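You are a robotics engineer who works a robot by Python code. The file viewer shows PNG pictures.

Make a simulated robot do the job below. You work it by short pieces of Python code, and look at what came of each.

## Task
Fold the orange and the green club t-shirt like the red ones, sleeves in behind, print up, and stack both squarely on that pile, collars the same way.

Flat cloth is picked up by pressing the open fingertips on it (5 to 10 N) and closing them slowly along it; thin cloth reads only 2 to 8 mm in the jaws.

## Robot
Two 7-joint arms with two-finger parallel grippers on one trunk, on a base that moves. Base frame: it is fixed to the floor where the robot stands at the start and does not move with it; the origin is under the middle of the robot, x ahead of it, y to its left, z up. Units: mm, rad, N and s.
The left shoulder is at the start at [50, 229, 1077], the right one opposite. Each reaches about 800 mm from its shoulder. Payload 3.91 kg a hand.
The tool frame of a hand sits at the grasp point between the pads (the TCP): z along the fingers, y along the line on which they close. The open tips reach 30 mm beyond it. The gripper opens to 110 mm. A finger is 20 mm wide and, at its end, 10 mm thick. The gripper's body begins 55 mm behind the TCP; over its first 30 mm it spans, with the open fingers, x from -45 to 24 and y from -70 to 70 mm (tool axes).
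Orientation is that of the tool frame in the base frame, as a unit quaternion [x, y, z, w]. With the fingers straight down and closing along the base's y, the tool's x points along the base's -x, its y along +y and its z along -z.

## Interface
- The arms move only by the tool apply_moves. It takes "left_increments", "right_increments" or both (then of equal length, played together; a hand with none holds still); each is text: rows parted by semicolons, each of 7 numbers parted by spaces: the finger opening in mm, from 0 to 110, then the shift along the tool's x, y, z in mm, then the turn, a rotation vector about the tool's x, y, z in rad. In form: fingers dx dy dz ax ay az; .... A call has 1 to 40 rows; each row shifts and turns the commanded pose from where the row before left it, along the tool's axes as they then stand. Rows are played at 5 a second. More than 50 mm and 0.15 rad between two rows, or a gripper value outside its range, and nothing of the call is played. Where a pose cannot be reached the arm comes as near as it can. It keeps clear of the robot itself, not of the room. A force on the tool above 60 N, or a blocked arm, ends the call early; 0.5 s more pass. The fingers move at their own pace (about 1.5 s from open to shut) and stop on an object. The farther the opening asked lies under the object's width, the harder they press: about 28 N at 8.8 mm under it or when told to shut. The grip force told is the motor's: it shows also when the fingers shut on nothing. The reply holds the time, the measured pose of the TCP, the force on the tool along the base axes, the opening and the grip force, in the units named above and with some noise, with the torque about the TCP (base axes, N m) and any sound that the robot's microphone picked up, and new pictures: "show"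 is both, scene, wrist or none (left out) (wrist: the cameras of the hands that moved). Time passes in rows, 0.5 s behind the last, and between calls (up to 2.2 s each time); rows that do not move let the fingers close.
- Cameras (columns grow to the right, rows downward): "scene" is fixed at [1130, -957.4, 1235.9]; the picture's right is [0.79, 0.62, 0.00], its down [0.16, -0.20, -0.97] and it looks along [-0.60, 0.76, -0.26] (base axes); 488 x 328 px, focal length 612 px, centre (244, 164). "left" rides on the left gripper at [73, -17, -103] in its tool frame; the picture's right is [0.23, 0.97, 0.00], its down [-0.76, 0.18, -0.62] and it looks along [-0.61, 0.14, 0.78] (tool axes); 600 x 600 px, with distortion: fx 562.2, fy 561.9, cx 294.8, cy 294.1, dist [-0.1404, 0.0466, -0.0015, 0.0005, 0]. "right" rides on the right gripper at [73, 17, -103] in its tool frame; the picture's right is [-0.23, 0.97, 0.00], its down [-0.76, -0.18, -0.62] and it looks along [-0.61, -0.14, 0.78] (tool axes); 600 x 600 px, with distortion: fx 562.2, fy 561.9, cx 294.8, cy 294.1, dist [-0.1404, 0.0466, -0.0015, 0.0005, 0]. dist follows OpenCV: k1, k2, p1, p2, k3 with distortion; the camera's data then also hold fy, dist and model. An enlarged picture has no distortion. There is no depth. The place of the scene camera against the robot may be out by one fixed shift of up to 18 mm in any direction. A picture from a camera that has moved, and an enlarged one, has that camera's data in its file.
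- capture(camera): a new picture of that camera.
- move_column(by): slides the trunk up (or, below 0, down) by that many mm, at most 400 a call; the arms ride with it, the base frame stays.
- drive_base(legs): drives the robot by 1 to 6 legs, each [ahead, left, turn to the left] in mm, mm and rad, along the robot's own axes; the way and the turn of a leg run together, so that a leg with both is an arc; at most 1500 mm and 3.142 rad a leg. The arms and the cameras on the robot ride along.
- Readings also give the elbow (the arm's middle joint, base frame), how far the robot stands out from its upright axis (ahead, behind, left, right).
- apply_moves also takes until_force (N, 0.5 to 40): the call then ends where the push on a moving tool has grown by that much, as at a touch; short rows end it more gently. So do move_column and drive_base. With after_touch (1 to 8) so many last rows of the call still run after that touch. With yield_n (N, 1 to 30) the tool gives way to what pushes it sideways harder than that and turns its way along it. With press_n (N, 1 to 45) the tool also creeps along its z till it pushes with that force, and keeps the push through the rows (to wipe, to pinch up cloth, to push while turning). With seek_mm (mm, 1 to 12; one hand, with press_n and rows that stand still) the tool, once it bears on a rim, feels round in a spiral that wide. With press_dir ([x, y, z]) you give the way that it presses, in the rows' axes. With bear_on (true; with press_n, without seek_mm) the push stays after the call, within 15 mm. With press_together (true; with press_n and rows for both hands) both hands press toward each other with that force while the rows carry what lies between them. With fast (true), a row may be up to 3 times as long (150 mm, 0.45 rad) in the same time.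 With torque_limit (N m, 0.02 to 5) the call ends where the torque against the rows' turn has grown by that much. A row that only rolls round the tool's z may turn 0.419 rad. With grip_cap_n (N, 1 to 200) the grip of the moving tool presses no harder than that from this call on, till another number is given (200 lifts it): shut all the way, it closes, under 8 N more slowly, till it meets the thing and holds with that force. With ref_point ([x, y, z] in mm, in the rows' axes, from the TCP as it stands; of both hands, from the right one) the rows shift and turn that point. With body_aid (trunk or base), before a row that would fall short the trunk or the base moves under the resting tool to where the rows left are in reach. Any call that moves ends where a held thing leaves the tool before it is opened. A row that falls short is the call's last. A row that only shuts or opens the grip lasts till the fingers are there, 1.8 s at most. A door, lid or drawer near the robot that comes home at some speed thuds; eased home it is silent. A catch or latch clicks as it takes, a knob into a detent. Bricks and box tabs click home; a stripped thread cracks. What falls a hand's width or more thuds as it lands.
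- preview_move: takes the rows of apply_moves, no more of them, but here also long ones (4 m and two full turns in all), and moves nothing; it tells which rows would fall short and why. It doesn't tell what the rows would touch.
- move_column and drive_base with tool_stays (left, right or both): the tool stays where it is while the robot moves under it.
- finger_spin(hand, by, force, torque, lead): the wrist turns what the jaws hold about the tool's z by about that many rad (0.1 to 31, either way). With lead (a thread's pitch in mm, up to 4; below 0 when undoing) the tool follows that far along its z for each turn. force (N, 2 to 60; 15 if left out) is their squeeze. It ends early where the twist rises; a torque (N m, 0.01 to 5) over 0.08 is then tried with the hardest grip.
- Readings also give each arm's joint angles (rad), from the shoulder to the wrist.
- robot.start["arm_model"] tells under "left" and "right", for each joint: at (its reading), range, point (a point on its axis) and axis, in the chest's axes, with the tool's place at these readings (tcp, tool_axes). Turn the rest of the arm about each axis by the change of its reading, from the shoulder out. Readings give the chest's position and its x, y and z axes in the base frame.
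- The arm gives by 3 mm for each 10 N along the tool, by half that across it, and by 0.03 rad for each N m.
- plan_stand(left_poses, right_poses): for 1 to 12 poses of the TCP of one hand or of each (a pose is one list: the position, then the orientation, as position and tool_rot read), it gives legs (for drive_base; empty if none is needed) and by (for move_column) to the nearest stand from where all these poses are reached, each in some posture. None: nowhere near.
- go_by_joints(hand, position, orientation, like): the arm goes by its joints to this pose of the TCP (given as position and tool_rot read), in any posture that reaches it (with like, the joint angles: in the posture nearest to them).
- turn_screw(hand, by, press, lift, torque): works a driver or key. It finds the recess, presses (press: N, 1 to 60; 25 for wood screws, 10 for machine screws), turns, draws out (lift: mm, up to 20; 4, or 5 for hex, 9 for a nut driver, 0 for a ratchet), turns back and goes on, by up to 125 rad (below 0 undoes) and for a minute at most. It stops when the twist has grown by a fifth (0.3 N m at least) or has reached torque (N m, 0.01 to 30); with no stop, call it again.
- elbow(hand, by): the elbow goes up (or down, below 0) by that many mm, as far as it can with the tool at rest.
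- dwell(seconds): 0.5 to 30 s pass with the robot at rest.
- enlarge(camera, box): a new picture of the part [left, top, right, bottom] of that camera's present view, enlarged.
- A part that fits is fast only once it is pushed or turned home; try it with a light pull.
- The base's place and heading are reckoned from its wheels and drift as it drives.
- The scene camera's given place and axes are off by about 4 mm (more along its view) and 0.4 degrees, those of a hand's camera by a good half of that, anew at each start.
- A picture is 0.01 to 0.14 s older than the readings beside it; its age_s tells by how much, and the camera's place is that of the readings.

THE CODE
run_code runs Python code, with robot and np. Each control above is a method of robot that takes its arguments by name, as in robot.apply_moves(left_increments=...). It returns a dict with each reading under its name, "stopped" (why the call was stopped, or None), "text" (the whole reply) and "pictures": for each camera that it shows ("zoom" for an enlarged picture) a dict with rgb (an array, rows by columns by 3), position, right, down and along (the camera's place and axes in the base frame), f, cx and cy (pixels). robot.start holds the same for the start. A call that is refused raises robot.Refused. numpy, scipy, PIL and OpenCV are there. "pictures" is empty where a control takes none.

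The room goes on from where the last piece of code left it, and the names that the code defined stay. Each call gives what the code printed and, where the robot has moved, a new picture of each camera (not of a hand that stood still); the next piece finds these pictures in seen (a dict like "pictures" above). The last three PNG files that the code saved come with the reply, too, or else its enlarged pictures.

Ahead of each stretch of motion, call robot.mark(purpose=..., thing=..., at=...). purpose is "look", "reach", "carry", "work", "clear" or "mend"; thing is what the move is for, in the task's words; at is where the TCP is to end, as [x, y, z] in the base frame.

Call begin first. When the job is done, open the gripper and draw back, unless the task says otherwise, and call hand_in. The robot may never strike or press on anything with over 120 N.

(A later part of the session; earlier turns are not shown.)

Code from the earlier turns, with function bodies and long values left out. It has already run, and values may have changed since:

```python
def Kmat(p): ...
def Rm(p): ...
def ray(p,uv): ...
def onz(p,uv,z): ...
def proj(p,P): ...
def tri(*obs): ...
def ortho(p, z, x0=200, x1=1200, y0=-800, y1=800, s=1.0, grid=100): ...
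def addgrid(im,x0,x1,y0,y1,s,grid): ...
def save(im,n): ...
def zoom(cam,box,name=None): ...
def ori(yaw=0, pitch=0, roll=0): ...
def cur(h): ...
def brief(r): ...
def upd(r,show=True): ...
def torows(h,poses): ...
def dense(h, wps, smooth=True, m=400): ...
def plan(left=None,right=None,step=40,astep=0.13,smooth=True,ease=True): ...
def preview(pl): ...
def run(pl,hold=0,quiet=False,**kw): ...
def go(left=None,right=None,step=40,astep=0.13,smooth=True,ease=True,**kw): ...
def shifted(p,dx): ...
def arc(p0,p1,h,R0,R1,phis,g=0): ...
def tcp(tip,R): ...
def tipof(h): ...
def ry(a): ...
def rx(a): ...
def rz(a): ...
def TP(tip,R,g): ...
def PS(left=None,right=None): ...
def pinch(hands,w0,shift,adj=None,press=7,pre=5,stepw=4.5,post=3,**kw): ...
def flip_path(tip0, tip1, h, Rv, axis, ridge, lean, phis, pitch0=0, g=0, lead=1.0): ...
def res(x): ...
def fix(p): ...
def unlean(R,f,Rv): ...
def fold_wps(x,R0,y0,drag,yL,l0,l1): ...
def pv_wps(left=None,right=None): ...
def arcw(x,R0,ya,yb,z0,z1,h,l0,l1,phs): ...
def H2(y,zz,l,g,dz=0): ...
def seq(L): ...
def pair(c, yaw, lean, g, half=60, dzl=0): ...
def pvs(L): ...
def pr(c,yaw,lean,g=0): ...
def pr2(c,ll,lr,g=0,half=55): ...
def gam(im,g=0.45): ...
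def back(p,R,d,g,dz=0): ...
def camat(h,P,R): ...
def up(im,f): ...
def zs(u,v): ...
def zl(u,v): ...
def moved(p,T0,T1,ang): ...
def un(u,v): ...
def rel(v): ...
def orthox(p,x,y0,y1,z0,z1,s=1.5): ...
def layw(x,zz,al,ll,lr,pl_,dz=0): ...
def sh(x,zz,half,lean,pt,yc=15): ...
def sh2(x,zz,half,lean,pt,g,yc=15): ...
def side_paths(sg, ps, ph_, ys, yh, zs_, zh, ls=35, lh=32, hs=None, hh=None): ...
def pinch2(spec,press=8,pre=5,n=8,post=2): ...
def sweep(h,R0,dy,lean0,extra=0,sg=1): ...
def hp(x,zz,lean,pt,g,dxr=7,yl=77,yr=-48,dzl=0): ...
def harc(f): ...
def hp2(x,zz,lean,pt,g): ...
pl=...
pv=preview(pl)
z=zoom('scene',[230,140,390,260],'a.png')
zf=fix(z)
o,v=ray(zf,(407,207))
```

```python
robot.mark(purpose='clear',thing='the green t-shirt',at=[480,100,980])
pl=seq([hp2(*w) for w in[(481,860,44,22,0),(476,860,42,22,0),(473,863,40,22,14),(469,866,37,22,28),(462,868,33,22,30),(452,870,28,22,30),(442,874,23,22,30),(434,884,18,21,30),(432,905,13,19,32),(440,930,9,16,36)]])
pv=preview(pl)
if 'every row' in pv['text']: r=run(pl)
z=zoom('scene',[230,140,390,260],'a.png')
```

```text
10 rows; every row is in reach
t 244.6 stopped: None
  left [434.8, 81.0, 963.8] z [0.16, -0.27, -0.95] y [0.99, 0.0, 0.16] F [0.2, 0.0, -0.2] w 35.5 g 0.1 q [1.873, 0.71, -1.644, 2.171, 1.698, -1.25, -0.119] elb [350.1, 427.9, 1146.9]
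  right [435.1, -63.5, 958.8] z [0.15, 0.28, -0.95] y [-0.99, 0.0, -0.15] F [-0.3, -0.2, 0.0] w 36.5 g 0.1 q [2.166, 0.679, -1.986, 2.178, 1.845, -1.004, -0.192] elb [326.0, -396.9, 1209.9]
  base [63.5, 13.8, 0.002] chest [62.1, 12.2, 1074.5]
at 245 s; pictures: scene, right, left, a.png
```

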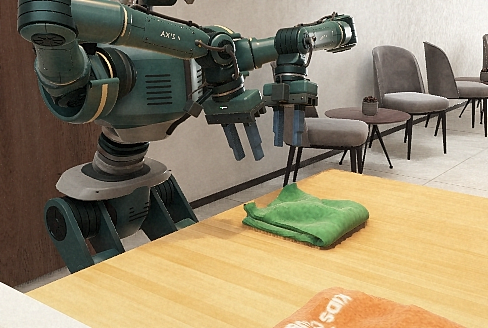

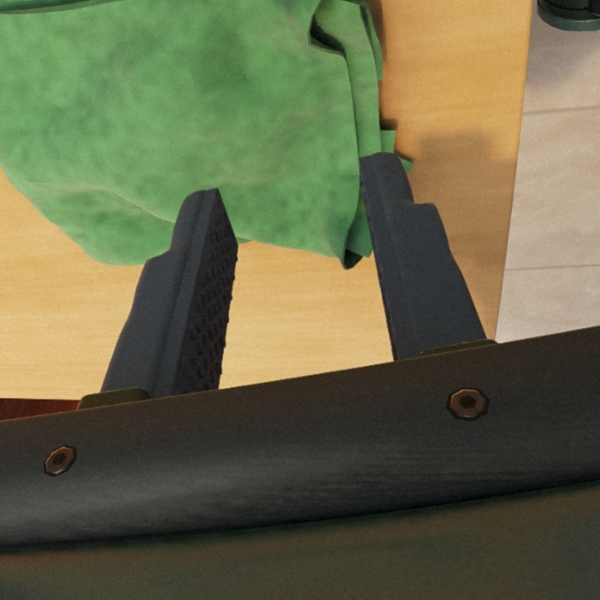

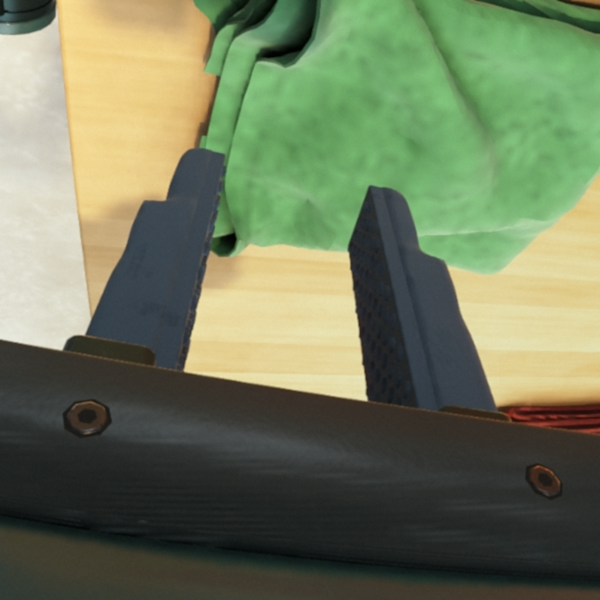

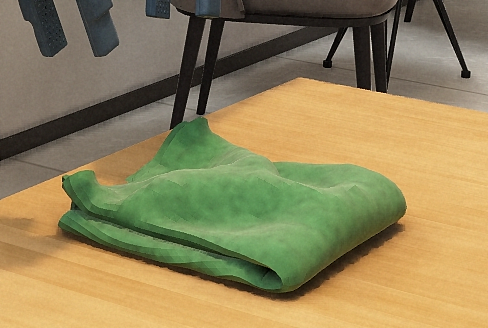

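```python
def gp(c,ll,g=0,half=59,dzl=5,lr=None,PL=24,PR=5):
    c=np.array(c,float); lr=ll if lr is None else lr
    return {'left':TP(c+[0,half,dzl],ry(-ll)*ori(-90,PL),g),'right':TP(c+[0,-half,0],ry(-lr)*ori(90,PR),g)}
pick=[gp([530,7,925],0,44),gp([612,7,885],-8,48),gp([619,7,850],-10,48),gp([619,7,826],-10,48)]
off=np.array([-179,241,0])
dr=[gp([604,7,810],-10),gp([560,7,950],-5),gp([560,7,1100],10),gp(np.array([800,-431,1160])+off,60),gp(np.array([1020,-431,1130])+off,86),gp(np.array([1020,-431,1095])+off,86),gp(np.array([925,-431,1030])+off,76),gp(np.array([820,-431,925])+off,62),gp(np.array([780,-431,945])+off,55)]
pvs(pick+dr)
s=seq(pick); pl=plan(left=s['left'],right=s['right'],step=30); pv=preview(pl)
robot.mark(purpose='reach',thing='the folded end of the green t-shirt',at=[624,-55,855])
if 'every row' in pv['text']: r=run(pl)
z=zoom('scene',[260,150,420,270],'a.png')
```

```text
every row is in reach
10 rows; every row is in reach
t 247.0 stopped: None
  left [623.6, 77.6, 857.1] z [-0.16, -0.41, -0.9] y [0.98, -0.01, -0.18] F [0.1, -0.2, -0.1] w 47.5 g 0.0 q [1.515, 0.344, -1.63, 1.023, 2.007, -1.358, -0.925] elb [410.0, 327.1, 1056.1]
  right [624.6, -54.5, 855.9] z [-0.17, 0.08, -0.98] y [-0.99, -0.0, 0.17] F [-0.1, -0.3, 0.1] w 47.5 g 0.1 q [1.689, 0.152, -1.974, 0.915, 2.082, -1.426, -0.897] elb [420.1, -245.0, 1102.9]
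  base [63.5, 13.8, 0.002] chest [62.1, 12.1, 1074.5]
at 247 s; pictures: scene, right, left, a.png
```

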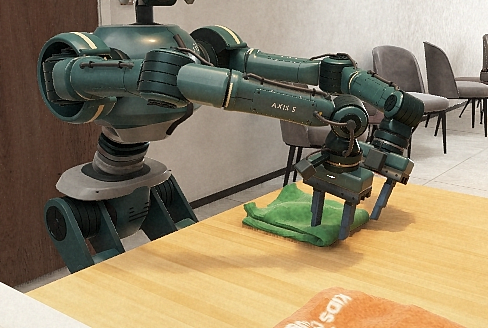

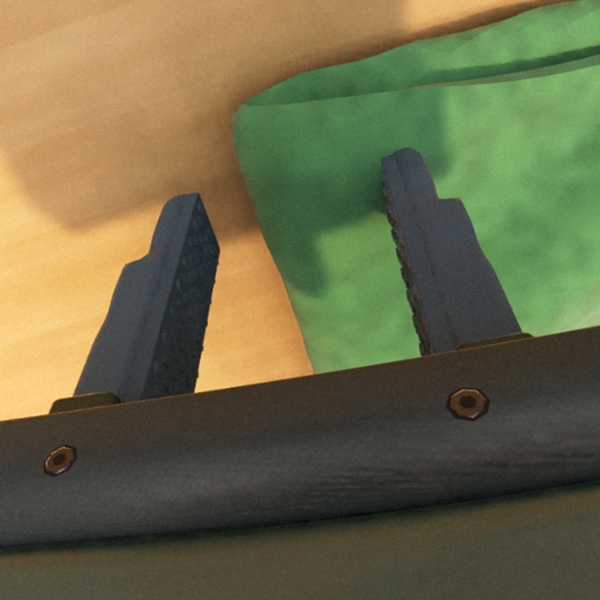

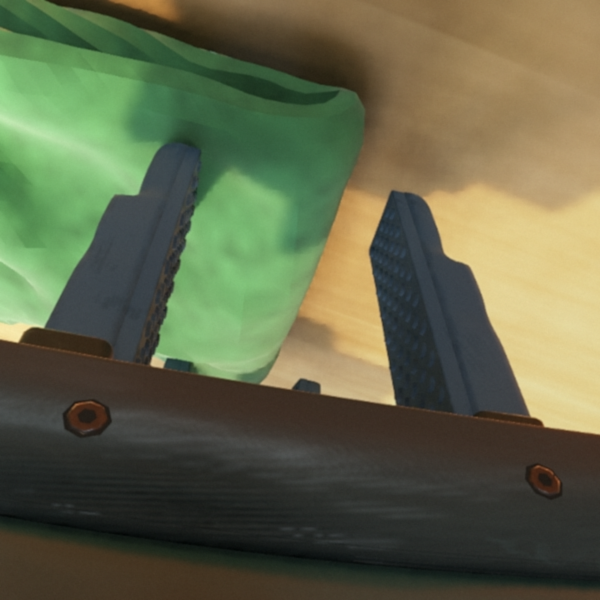

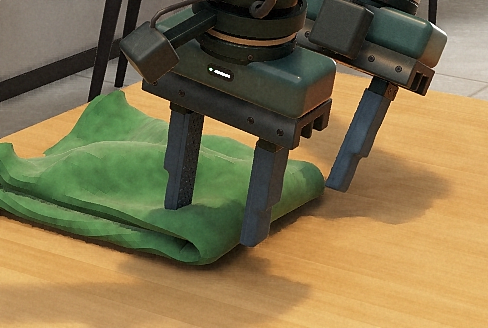

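```python
print('corners',onz(seen['left'],(362,100),815),onz(seen['right'],(233,112),815),onz(seen['left'],(335,215),816),onz(seen['right'],(280,280),816))
r=pinch2({'left':(48,[-15,0,2],[0,3,-12]),'right':(48,[-15,0,2],[0,-2,-13])},press=9,pre=6,n=10)
print(tipof('left'),tipof('right'))
z=zoom('scene',[260,150,420,270],'a.png')
```

```text
corners [625.3  93.7 815. ] [627.5 -77.8 815. ] [631.1  49.  816. ] [629.6 -19.9 816. ]
t 251.0 stopped: None
  left [607.8, 76.1, 843.0] z [-0.15, -0.41, -0.9] y [0.99, 0.0, -0.17] F [2.8, 0.2, 9.6] w 8.2 g 12.1 q [1.485, 0.391, -1.627, 1.131, 1.972, -1.304, -0.871] elb [405.0, 341.0, 1047.9]
  right [609.1, -55.0, 838.3] z [-0.16, 0.09, -0.98] y [-0.99, 0.0, 0.16] F [2.2, 1.0, 8.2] w 8.0 g 23.3 q [1.672, 0.206, -1.967, 1.033, 2.042, -1.361, -0.836] elb [418.9, -262.1, 1098.1]
  base [63.5, 13.8, 0.002] chest [61.3, 12.5, 1074.6]
[603.2  63.8 816. ] [604.2 -52.2 808.8]
at 251 s; pictures: scene, right, left, a.png
```

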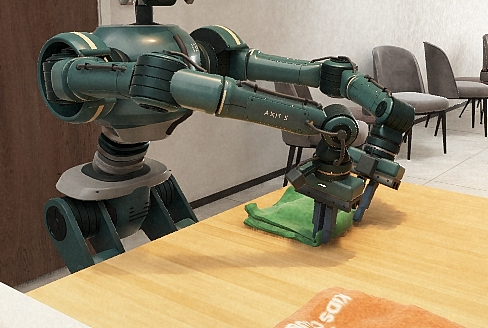

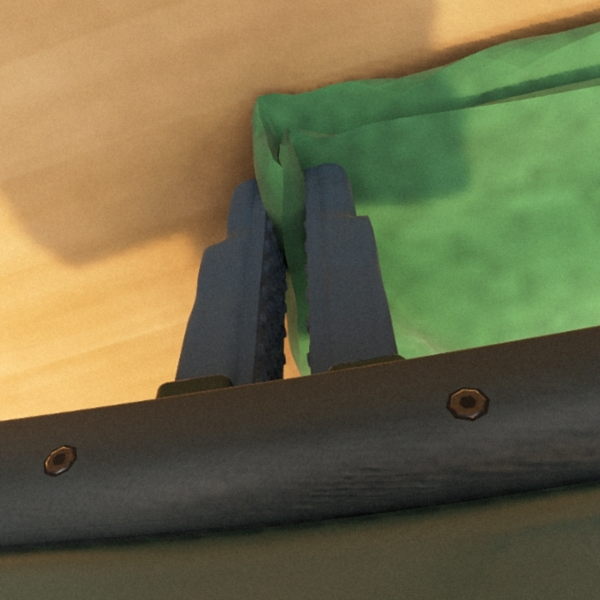

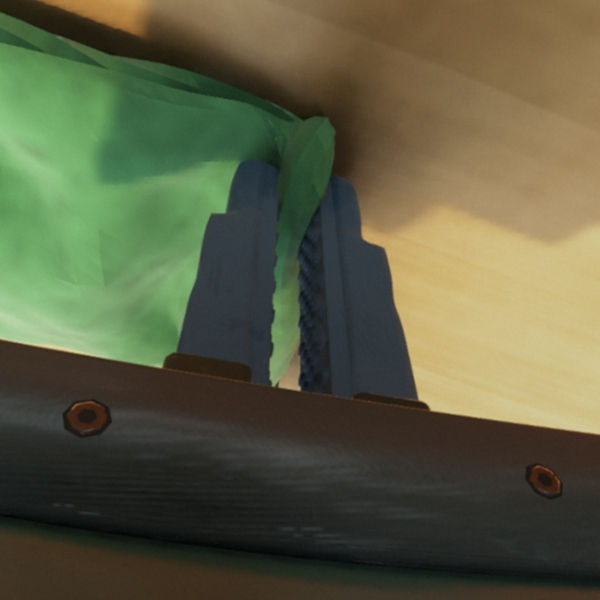

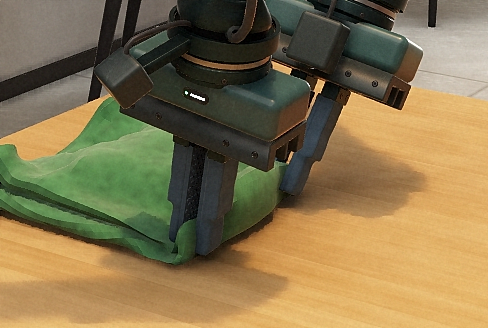

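```python
robot.mark(purpose='carry',thing='the green t-shirt to the pile',at=[795,-490,945])
def gq(c,ll,g=0,half=57,lr=None): return gp(c,ll,g,half=half,dzl=6,lr=lr)
s=seq([gq([602,6,835],-10),gq([580,6,930],-8),gq([565,4,1050],5),gq([585,-40,1150],35)])
pl=plan(left=s['left'],right=s['right'],step=32,astep=0.11); pv=preview(pl)
if 'every row' in pv['text']:
    r=run(pl)
    z=zoom('scene',[240,40,440,240],'a.png')
    if min(r['left_grip_width'],r['right_grip_width'])>4:
        r=upd(robot.drive_base(legs=[[176,-241,0]]))
        print(tipof('left'),tipof('right'))
        z=zoom('scene',[250,20,470,260],'b.png')
```

```text
14 rows; every row is in reach
t 254.1 stopped: None
  left [571.1, 28.9, 1173.8] z [0.52, -0.41, -0.75] y [0.82, -0.0, 0.57] F [0.2, 0.2, -0.2] w 7.4 g 10.4 q [2.077, 0.475, -1.454, 1.593, 1.679, -1.269, -0.489] elb [360.3, 366.0, 1215.0]
  right [568.7, -97.8, 1170.4] z [0.57, 0.08, -0.82] y [-0.82, -0.01, -0.57] F [-0.1, -0.3, -0.2] w 7.1 g 20.1 q [2.386, 0.555, -1.827, 1.656, 1.78, -1.34, -0.522] elb [303.9, -363.8, 1269.9]
  base [63.5, 13.8, 0.002] chest [62.2, 12.2, 1074.6]
t 257.3 stopped: None
  left [746.7, -205.4, 1173.7] z [0.51, -0.41, -0.75] y [0.82, -0.01, 0.57] F [0.2, 0.2, -0.4] w 7.4 g 9.7 q [2.077, 0.475, -1.454, 1.593, 1.681, -1.269, -0.487] elb [538.0, 132.1, 1215.0]
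  right [744.2, -331.1, 1170.1] z [0.57, 0.08, -0.82] y [-0.82, -0.01, -0.57] F [-0.4, -0.4, -0.2] w 7.1 g 20.7 q [2.386, 0.555, -1.827, 1.655, 1.782, -1.342, -0.522] elb [478.9, -597.0, 1269.9]
  base [240.6, -220.8, 0.002] chest [238.2, -219.5, 1074.7]
[ 762.1 -217.7 1151.1] [ 761.2 -328.6 1145.5]
at 258 s; pictures: scene, right, left, a.png, b.png
```

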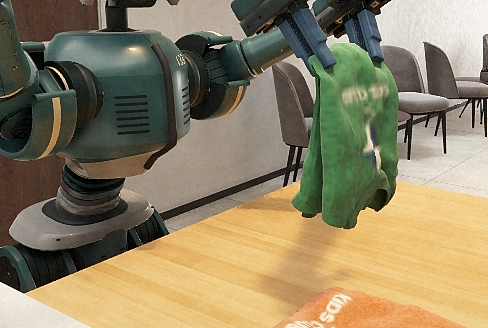

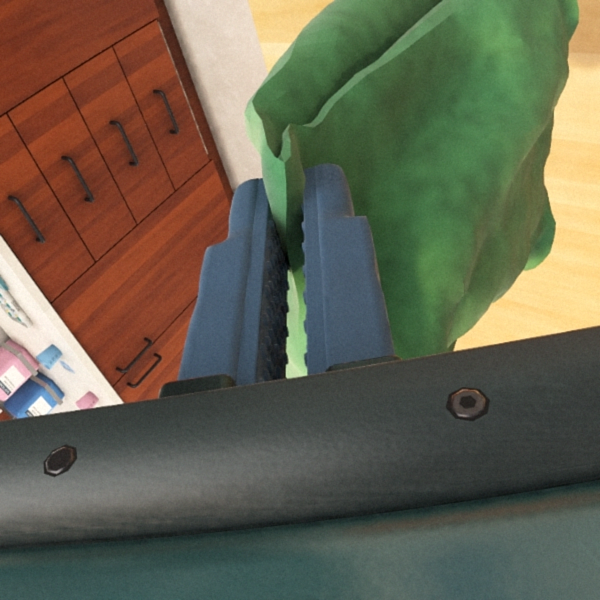

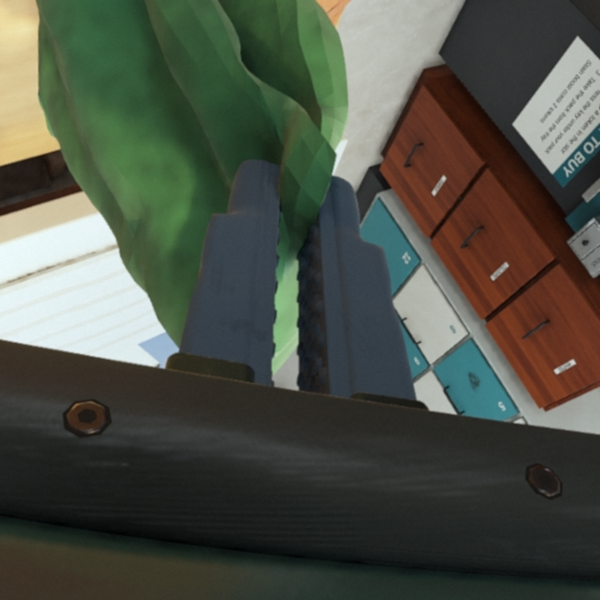

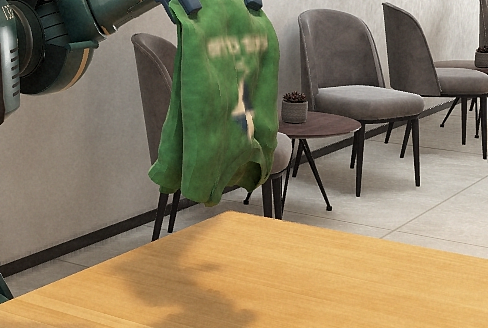

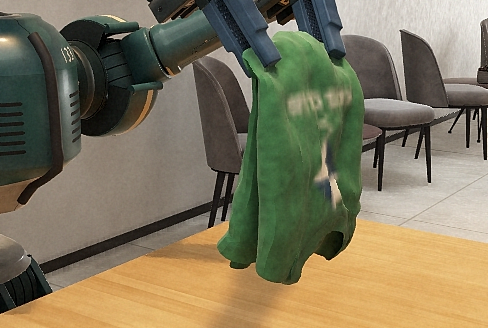

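```python
import inspect
for h in ('left','right'):
    print(h, tipof(h), cur(h))
p=robot.capture(camera='scene')['pictures']['scene']
from PIL import Image
Image.fromarray(p['rgb']).resize((1464,984),Image.LANCZOS).save('s.png')
```

```text
left [ 762.1 -217.7 1151.1] (array([ 746.7, -205.4, 1173.7]), Rotation.from_matrix(array([[ 0.2,  0.8,  0.5],
                            [ 0.9, -0. , -0.4],
                            [-0.3,  0.6, -0.8]])))
right [ 761.2 -328.6 1145.5] (array([ 744.2, -331.1, 1170.1]), Rotation.from_matrix(array([[ 0.1, -0.8,  0.6],
                            [-1. , -0. ,  0.1],
                            [-0.1, -0.6, -0.8]])))
at 258 s; pictures: s.png
```

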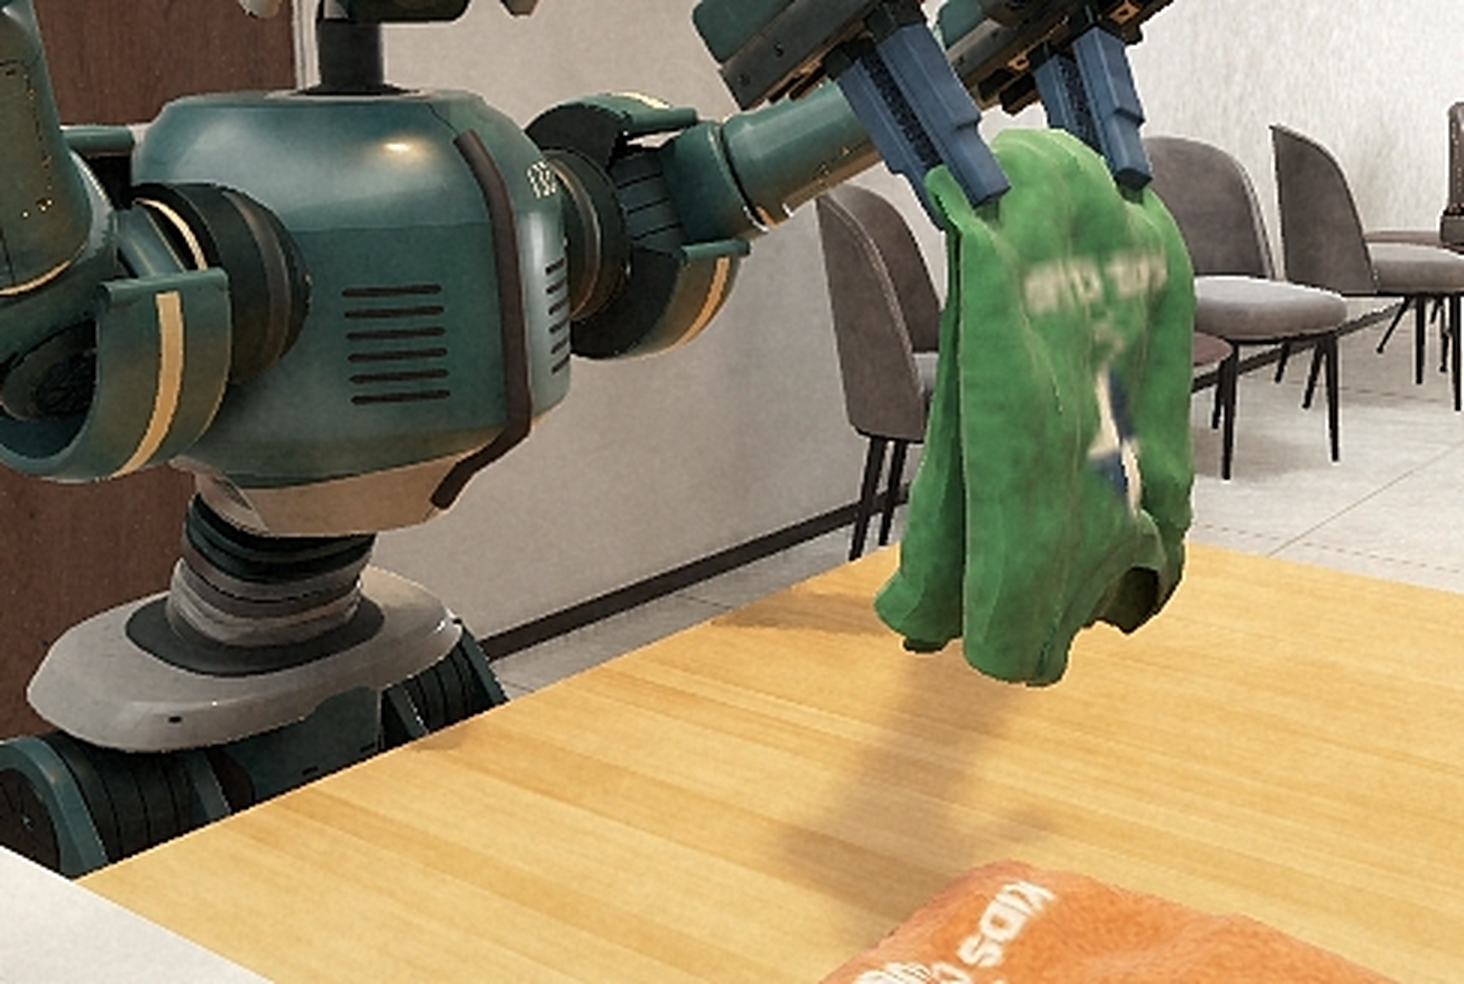

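```python
ps=fix(p)
for nm,uv,y in (('collar bottom',(1030/3,685/3),-345),('hem bottom',(925/3,652/3),-345),('left collar',(1130/3,632/3),-215)):
    o,d=ray(ps,uv) if len(inspect.signature(ray).parameters)==2 else ray(ps,*uv)
    t=(y-o[1])/d[1]; print(nm,o+t*d)
Y=-431
A=[gq([790,-340,1156],55,half=55.5),gq([830,-405,1160],76,half=56),gq([870,Y,1160],86,half=56),gq([945,Y,1152],86,half=56),gq([988,Y,1146],86,half=56),gq([1026,Y,1136],86,half=56)]
pl=plan(**seq(A),step=30,astep=0.1)
print(len(pl['left'])); pv=preview(pl); print(pv['text'][:1500])
```

```text
collar bottom [ 804.2 -345.   965.1]
hem bottom [ 755.3 -345.   967.7]
left collar [ 783.7 -215.   946.7]
16
16 rows; left hand would fall short: row 16 (row 16: joint 2 at its end (1 is at the shoulder); short by 7.0 mm and 0.0 rad; the last pose is in reach with the trunk moved by 100.0 mm; with body_aid the robot looks for a place from which the rows are in reach)
left hand would fall short: row 16 (row 16: joint 2 at its end (1 is at the shoulder); short by 7.0 mm and 0.0 rad; the last pose is in reach with the trunk moved by 100.0 mm; with body_aid the robot looks for a place from which the rows are in reach)
at 258 s; pictures: scene
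```

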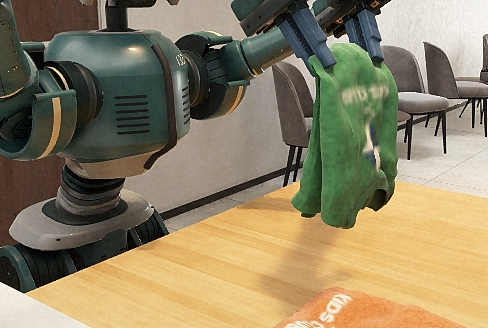

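```python
def drape(xf,Y=-431,dz=45,xe=826,half=56):
    A=[gq([790,-340,1156],55,half=55.5),gq([830,-405,1160],76,half=half),gq([870,Y,1160],86,half=half),gq([945,Y,1150],86,half=half),gq([988,Y,1142],86,half=half),gq([xf,Y,1086+dz],86,half=half)]
    B=[(xf,1056,86),(xf-11,1046,85),(995,1036,84),(973,1022,82),(950,1005,79),(927,986,76),(905,965,73),(885,944,70),(867,925,67),(853,910,65),(846,902,64)]
    return A,[gq([x,Y,z+dz],l,half=half) for x,z,l in B]
for xf in (1026,1022,1018):
    A,B=drape(xf)
    pl=plan(**seq(A+B),step=32,astep=0.11)
    pv=preview(pl); print(xf,len(pl['left']),pv['text'][:500]); print()
```

```text
23 rows; left hand would fall short: row 14 (row 14: joint 2 at its end (1 is at the shoulder); short by 5.0 mm and 0.0 rad; another posture of the arm reaches the last pose; with body_aid the robot looks for a place from which the rows are in reach)
1026 23 left hand would fall short: row 14 (row 14: joint 2 at its end (1 is at the shoulder); short by 5.0 mm and 0.0 rad; another posture of the arm reaches the last pose; with body_aid the robot looks for a place from which the rows are in reach)

23 rows; every row is in reach
1022 23 every row is in reach

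22 rows; every row is in reach
1018 22 every row is in reach
at 258 s; pictures: scene
```

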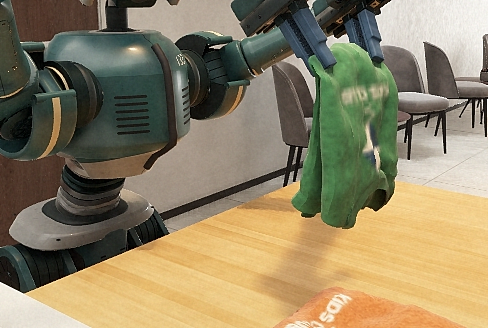

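```python
A,B=drape(1022)
robot.mark(purpose='carry',thing='the green t-shirt to the pile',at=[992,-431,1131])
pl=plan(**seq(A),step=28,astep=0.1)
r=run(pl)
for h in ('left','right'): print(h,tipof(h))
p=robot.capture(camera='scene')['pictures']['scene']
Image.fromarray(p['rgb']).resize((1464,984),Image.LANCZOS).save('s.png')
```

```text
t 263.9 stopped: None
  left [993.1, -362.4, 1138.6] z [0.91, -0.41, -0.06] y [0.06, -0.0, 1.0] F [0.2, -0.1, -0.1] w 7.3 g 10.7 q [1.698, -0.394, -1.457, 0.213, 0.719, -0.271, -0.738] elb [565.0, -130.0, 1112.0]
  right [991.3, -490.0, 1132.2] z [0.99, 0.09, -0.07] y [-0.07, 0.0, -1.0] F [0.0, 0.0, 0.2] w 6.8 g 20.0 q [1.908, 0.679, -1.927, 1.223, 0.382, -0.403, -0.059] elb [528.1, -629.8, 1152.0]
  base [240.8, -221.1, 0.002] chest [238.8, -220.3, 1074.5]
left [1020.5 -374.6 1136.8]
right [1021.1 -487.4 1130. ]
at 264 s; pictures: scene, right, left, s.png
```

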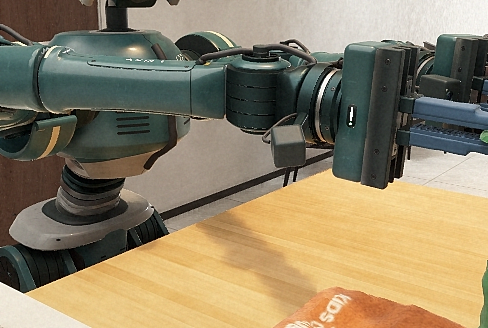

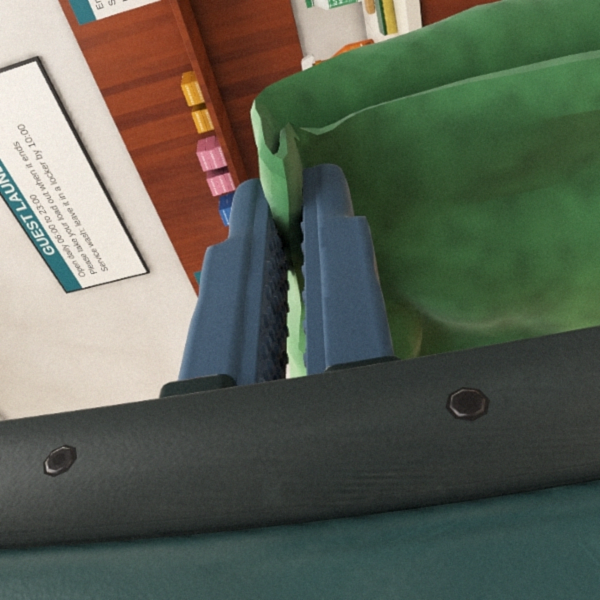

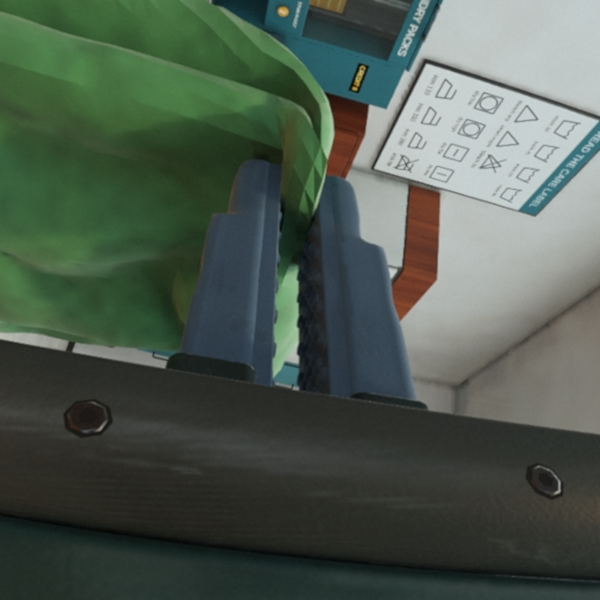

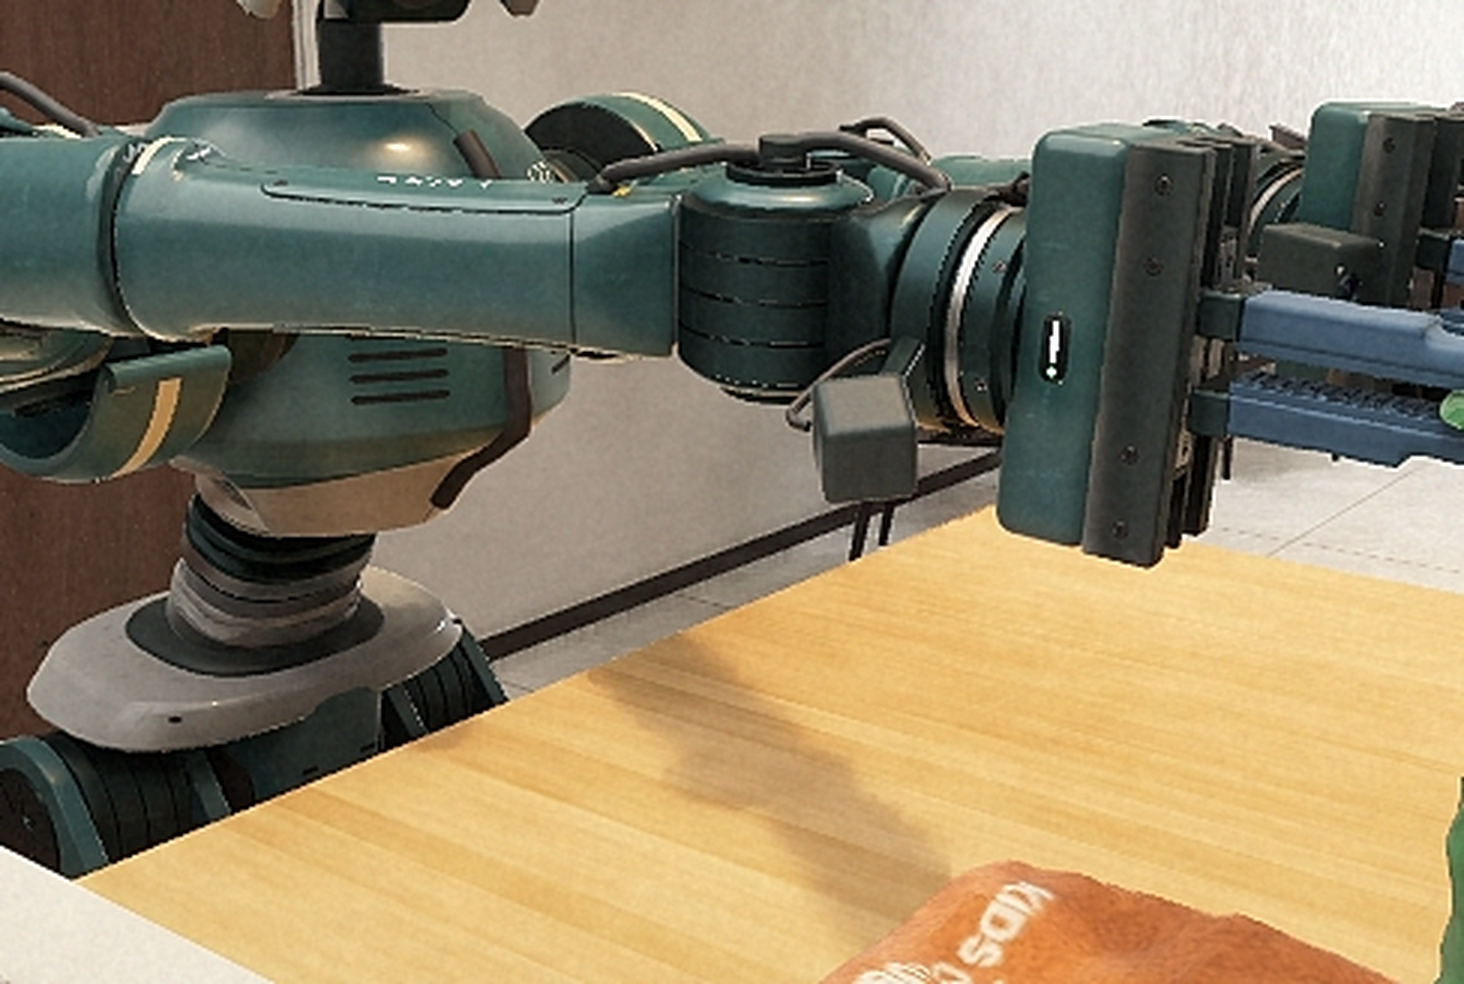

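```python
ps=fix(p)
def aty(uv,y):
    o,d=ray(ps,uv) if len(inspect.signature(ray).parameters)==2 else ray(ps,*uv)
    t=(y-o[1])/d[1]; return o+t*d
for uv in ((1462/3,778/3),(1447/3,860/3),(1440/3,980/3)):
    print([aty(uv,y).round() for y in (-345,-430,-515)])
z=robot.enlarge(camera='scene',box=[388,228,488,328])['pictures']['zoom']
Image.fromarray(z['rgb']).save('z.png')
```

```text
[array([ 970., -345.,  971.]), array([ 993., -430., 1007.]), array([1016., -515., 1043.])]
[array([ 968., -345.,  940.]), array([ 992., -430.,  980.]), array([1015., -515., 1021.])]
[array([ 971., -345.,  895.]), array([ 993., -430.,  941.]), array([1016., -515.,  988.])]
at 265 s; pictures: z.png
```

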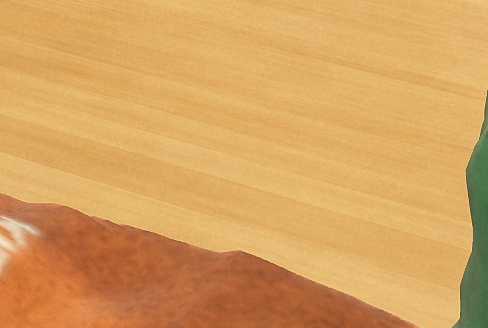

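```python
robot.mark(purpose='carry',thing='the green t-shirt onto the pile',at=[820,-431,960])
pl=plan(**seq(B),step=16,astep=0.06)
print(len(pl['left'])); pv=preview(pl)
if 'every row' in pv['text']:
    r=run(pl)
for h in ('left','right'): print(h,tipof(h))
p=robot.capture(camera='scene')['pictures']['scene']
Image.fromarray(p['rgb']).resize((1464,984),Image.LANCZOS).save('s.png')
```

```text
18
18 rows; every row is in reach
t 269.4 stopped: None
  left [821.0, -363.7, 966.9] z [0.82, -0.4, -0.41] y [0.44, -0.0, 0.9] F [0.4, 0.0, 0.1] w 7.3 g 10.5 q [1.522, 0.061, -1.618, 1.471, 0.421, -0.99, -0.023] elb [600.0, 6.0, 1060.9]
  right [819.8, -490.4, 960.4] z [0.89, 0.09, -0.44] y [-0.44, -0.0, -0.9] F [0.0, -0.4, 0.4] w 6.8 g 20.3 q [1.841, 1.086, -2.014, 1.981, 0.45, -0.747, -0.103] elb [444.1, -716.0, 1112.0]
  base [240.8, -221.1, 0.002] chest [238.8, -220.2, 1077.6]
left [ 845.6 -375.8  954.7]
right [ 846.6 -487.8  947.3]
at 270 s; pictures: scene, right, left, s.png
```

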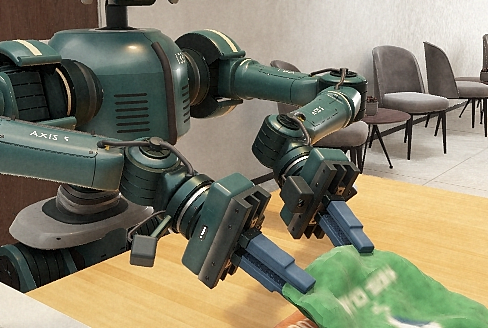

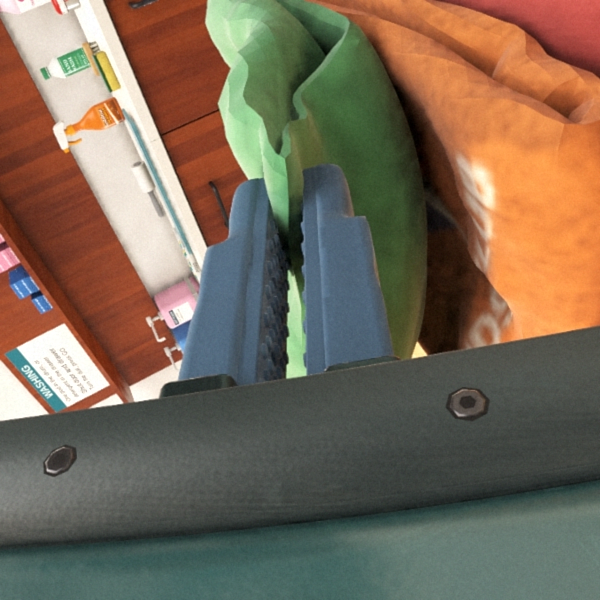

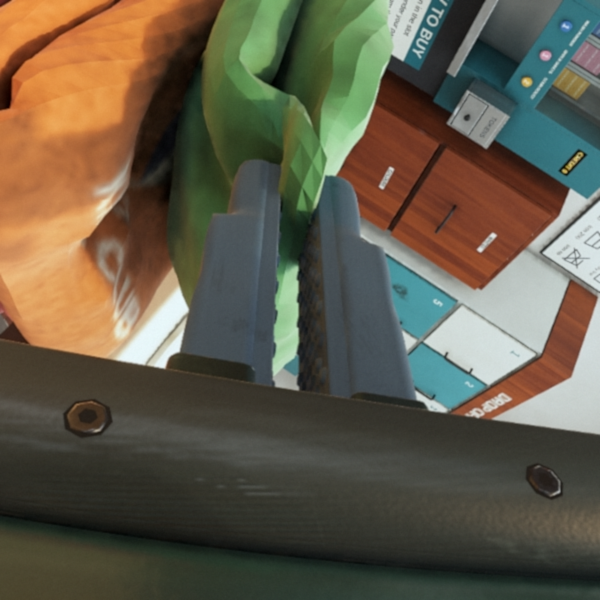

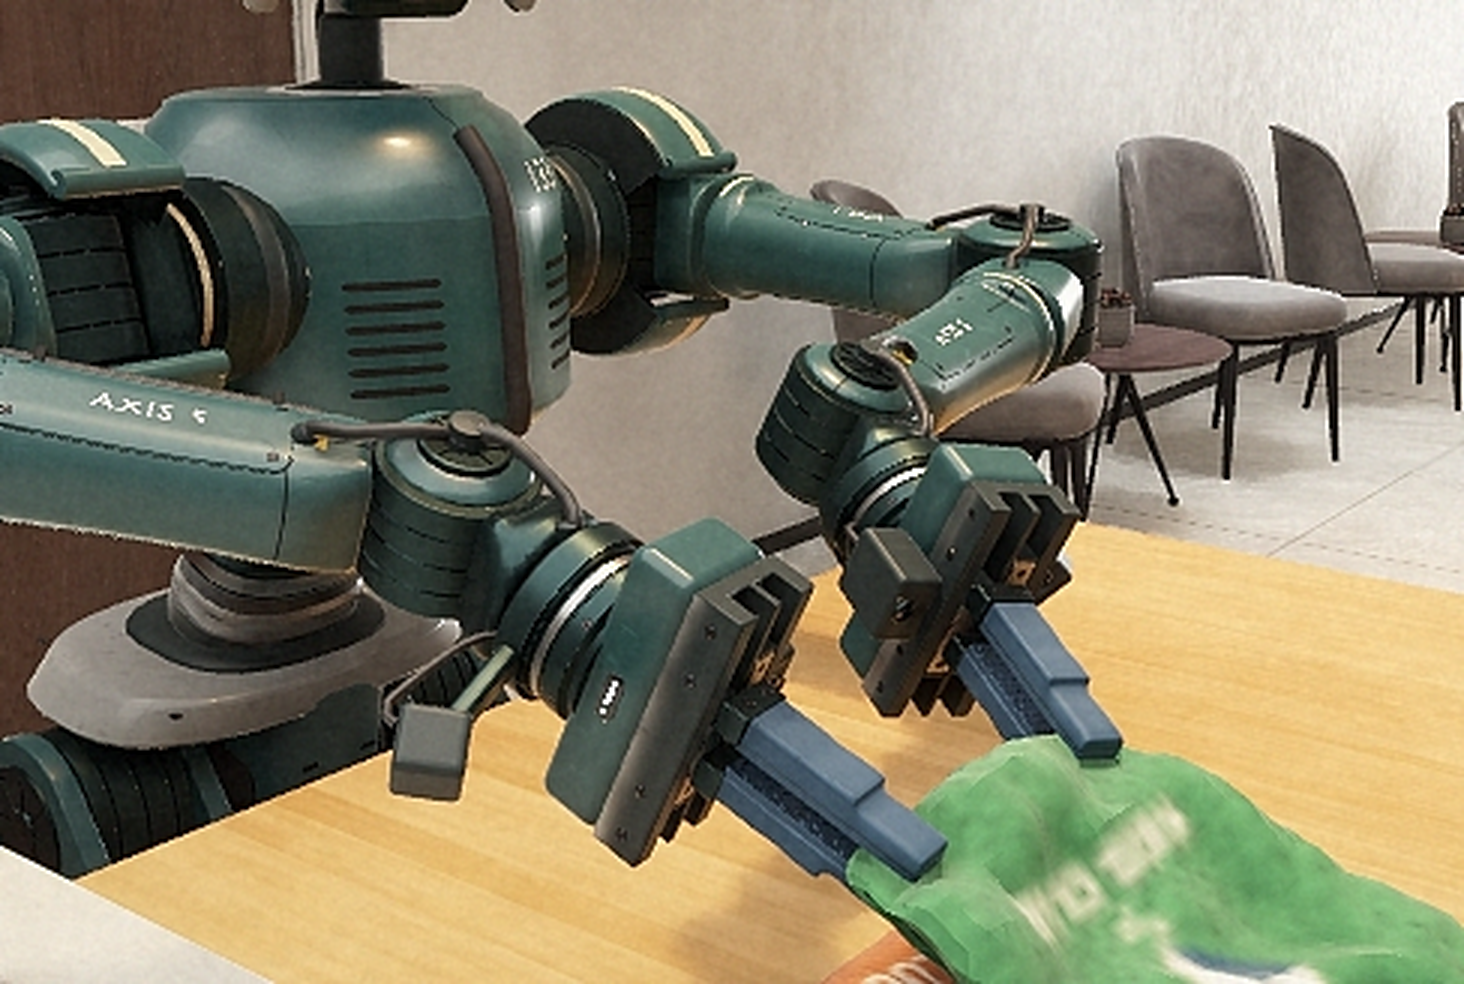

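```python
ps=fix(p)
def atz(pic,uv,z):
    o,d=ray(pic,uv) if len(inspect.signature(ray).parameters)==2 else ray(pic,*uv)
    t=(z-o[2])/d[2]; return (o+t*d).round()
for nm,uv in (('R corner',(848,870)),('R edge',(925,950)),('L edge1',(1190,765)),('L edge2',(1280,822)),('L edge3',(1370,878)),('L edge4',(1460,925)),('mid fold',(975,760)),('K',(1170,820)),('B',(1035,920))):
    print(nm,[atz(ps,np.array(uv)/3,z) for z in (920,935,950,965)])
for h in ('left','right'):
    Image.fromarray(seen[h]['rgb']).resize((1200,1200),Image.LANCZOS).save(h+'.png')
```

```text
R corner [array([ 788., -446.,  920.]), array([ 805., -471.,  935.]), array([ 822., -496.,  950.]), array([ 839., -520.,  965.])]
R edge [array([ 842., -478.,  920.]), array([ 856., -501.,  935.]), array([ 870., -524.,  950.]), array([ 885., -547.,  965.])]
L edge1 [array([ 845., -280.,  920.]), array([ 859., -313.,  935.]), array([ 873., -346.,  950.]), array([ 887., -379.,  965.])]
L edge2 [array([ 896., -309.,  920.]), array([ 907., -341.,  935.]), array([ 919., -372.,  950.]), array([ 931., -403.,  965.])]
L edge3 [array([ 940., -334.,  920.]), array([ 949., -364.,  935.]), array([ 959., -394.,  950.]), array([ 968., -425.,  965.])]
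L edge4 [array([ 976., -349.,  920.]), array([ 984., -379.,  935.]), array([ 992., -408.,  950.]), array([ 999., -438.,  965.])]
mid fold [array([ 773., -331.,  920.]), array([ 790., -362.,  935.]), array([ 808., -392.,  950.]), array([ 826., -422.,  965.])]
K [array([ 862., -334.,  920.]), array([ 875., -364.,  935.]), array([ 888., -395.,  950.]), array([ 902., -425.,  965.])]
B [array([ 860., -437.,  920.]), array([ 874., -462.,  935.]), array([ 887., -487.,  950.]), array([ 900., -512.,  965.])]
at 270 s; pictures: left.png, right.png
```

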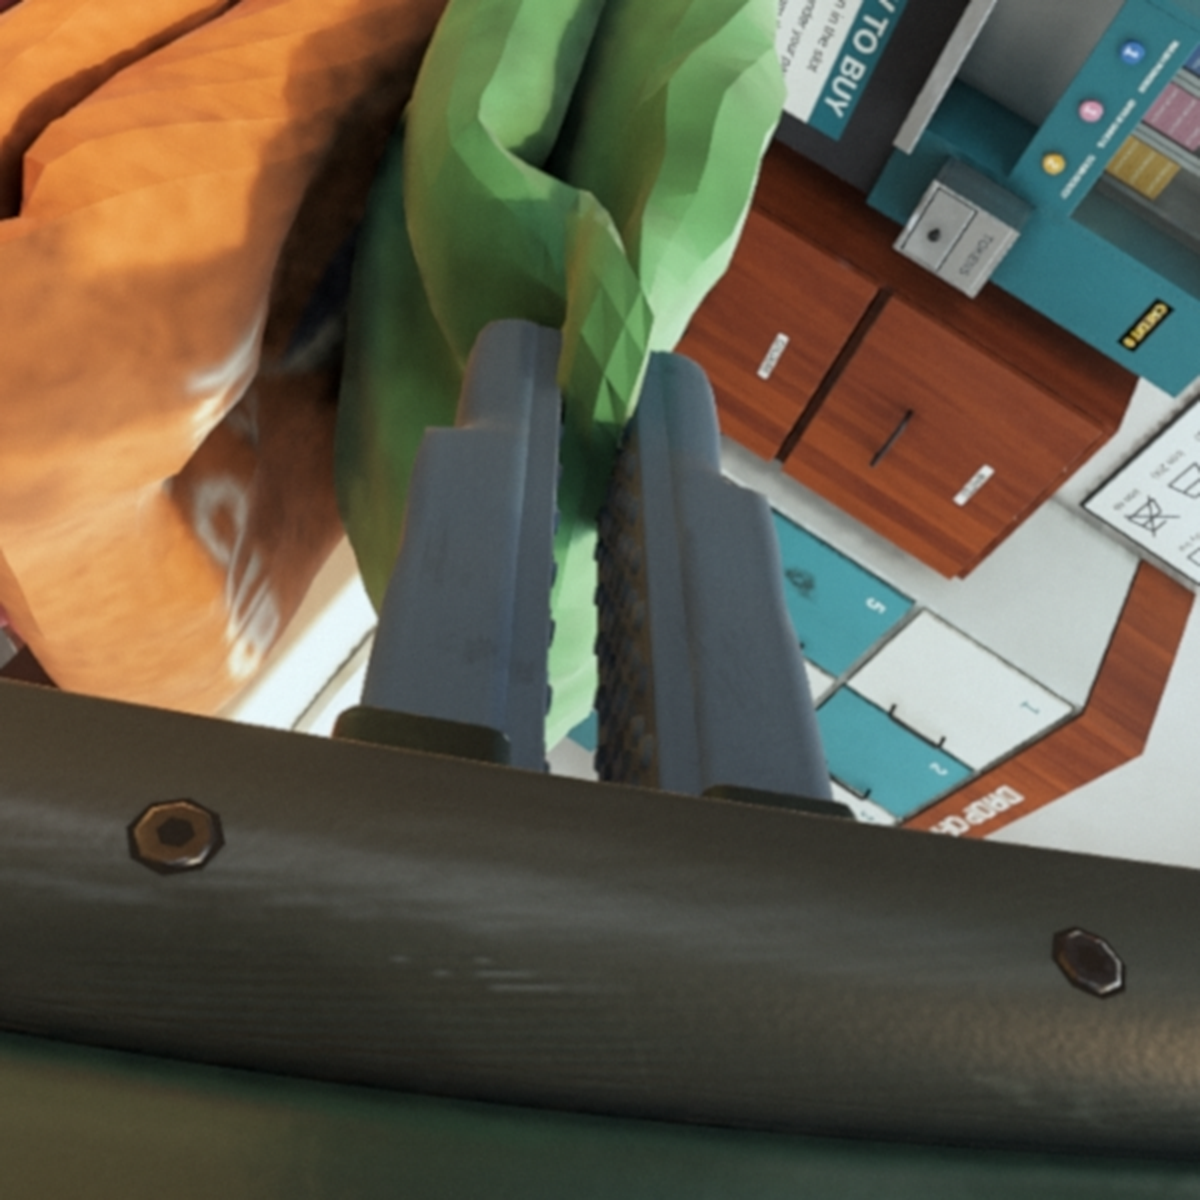

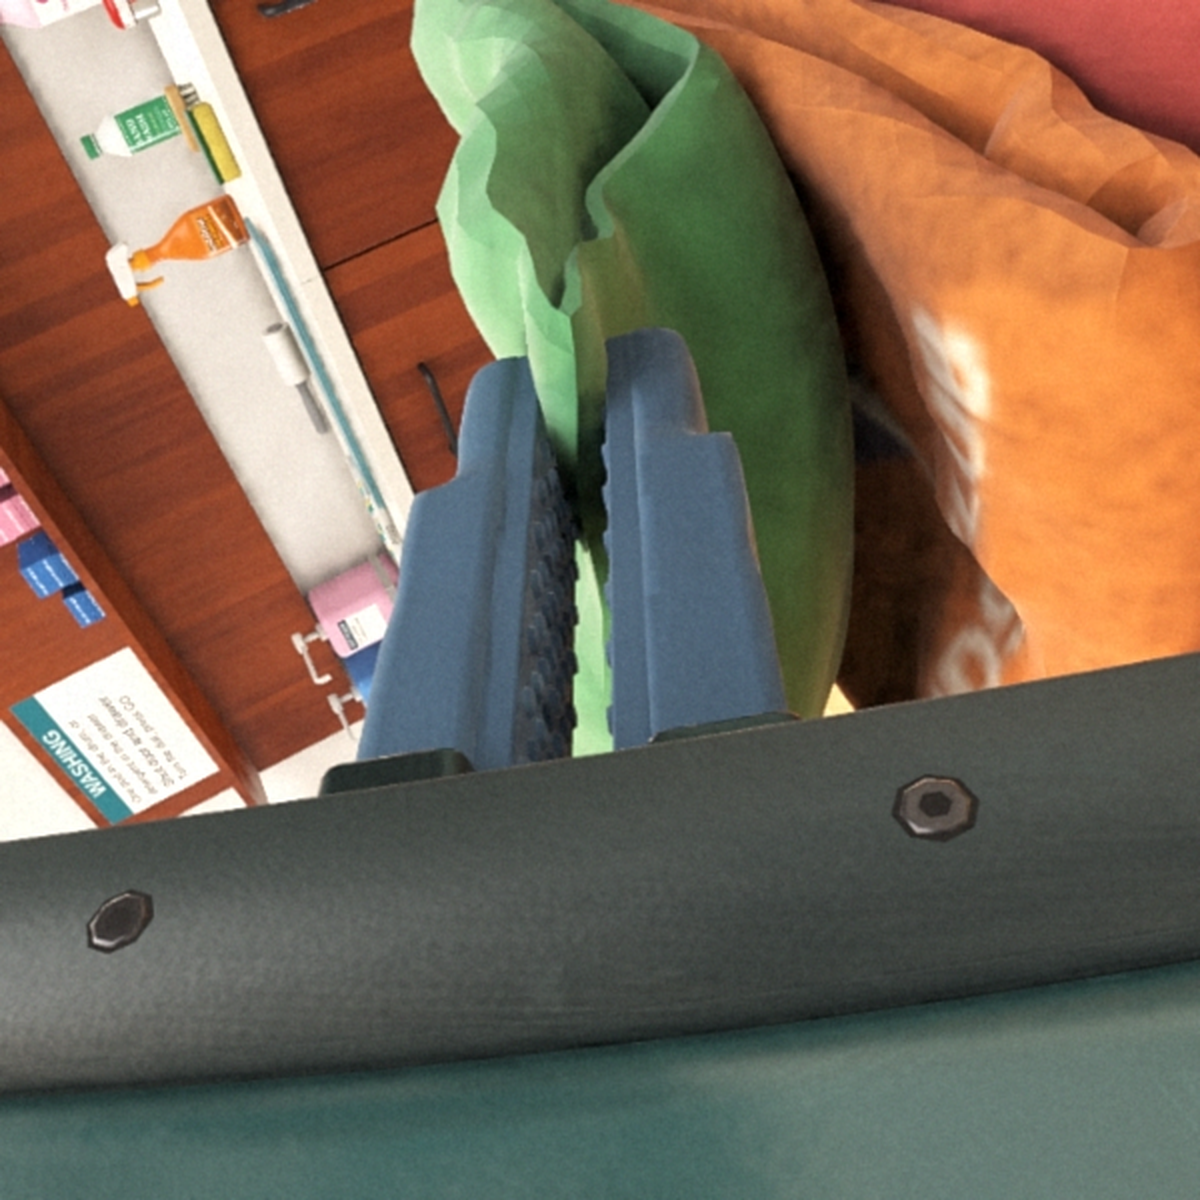

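```python
robot.mark(purpose='carry',thing='the green t-shirt onto the pile',at=[800,-433,935])
C=[gq([x,y,z],l,half=hf) for x,y,z,l,hf in ((842,-431.5,943,64,56),(835,-432,936,63,56.5),(829,-433,929,62,57),(826,-433,924,62,57),(825,-433,921,62,57))]
pl=plan(**seq(C),step=8,astep=0.05)
print(len(pl['left'])); pv=preview(pl)
if 'every row' in pv['text']:
    r=run(pl)
for h in ('left','right'): print(h,tipof(h))
p=robot.capture(camera='scene')['pictures']['scene']
Image.fromarray(p['rgb']).resize((1464,984),Image.LANCZOS).save('s.png')
```

```text
6
6 rows; every row is in reach
t 271.2 stopped: None
  left [800.8, -363.5, 939.6] z [0.81, -0.41, -0.43] y [0.47, 0.0, 0.88] F [0.6, 0.2, 0.1] w 7.3 g 10.3 q [1.501, 0.068, -1.653, 1.534, 0.401, -1.026, 0.042] elb [599.0, 9.0, 1048.9]
  right [798.3, -492.4, 935.0] z [0.88, 0.08, -0.46] y [-0.47, -0.01, -0.89] F [0.2, -0.5, 0.3] w 6.8 g 20.0 q [1.85, 1.121, -2.073, 2.049, 0.407, -0.766, -0.059] elb [435.0, -720.9, 1105.2]
  base [240.8, -221.1, 0.002] chest [238.8, -220.2, 1072.8]
left [ 825.  -375.7  926.7]
right [ 824.8 -489.9  921.1]
at 271 s; pictures: scene, right, left, s.png
```

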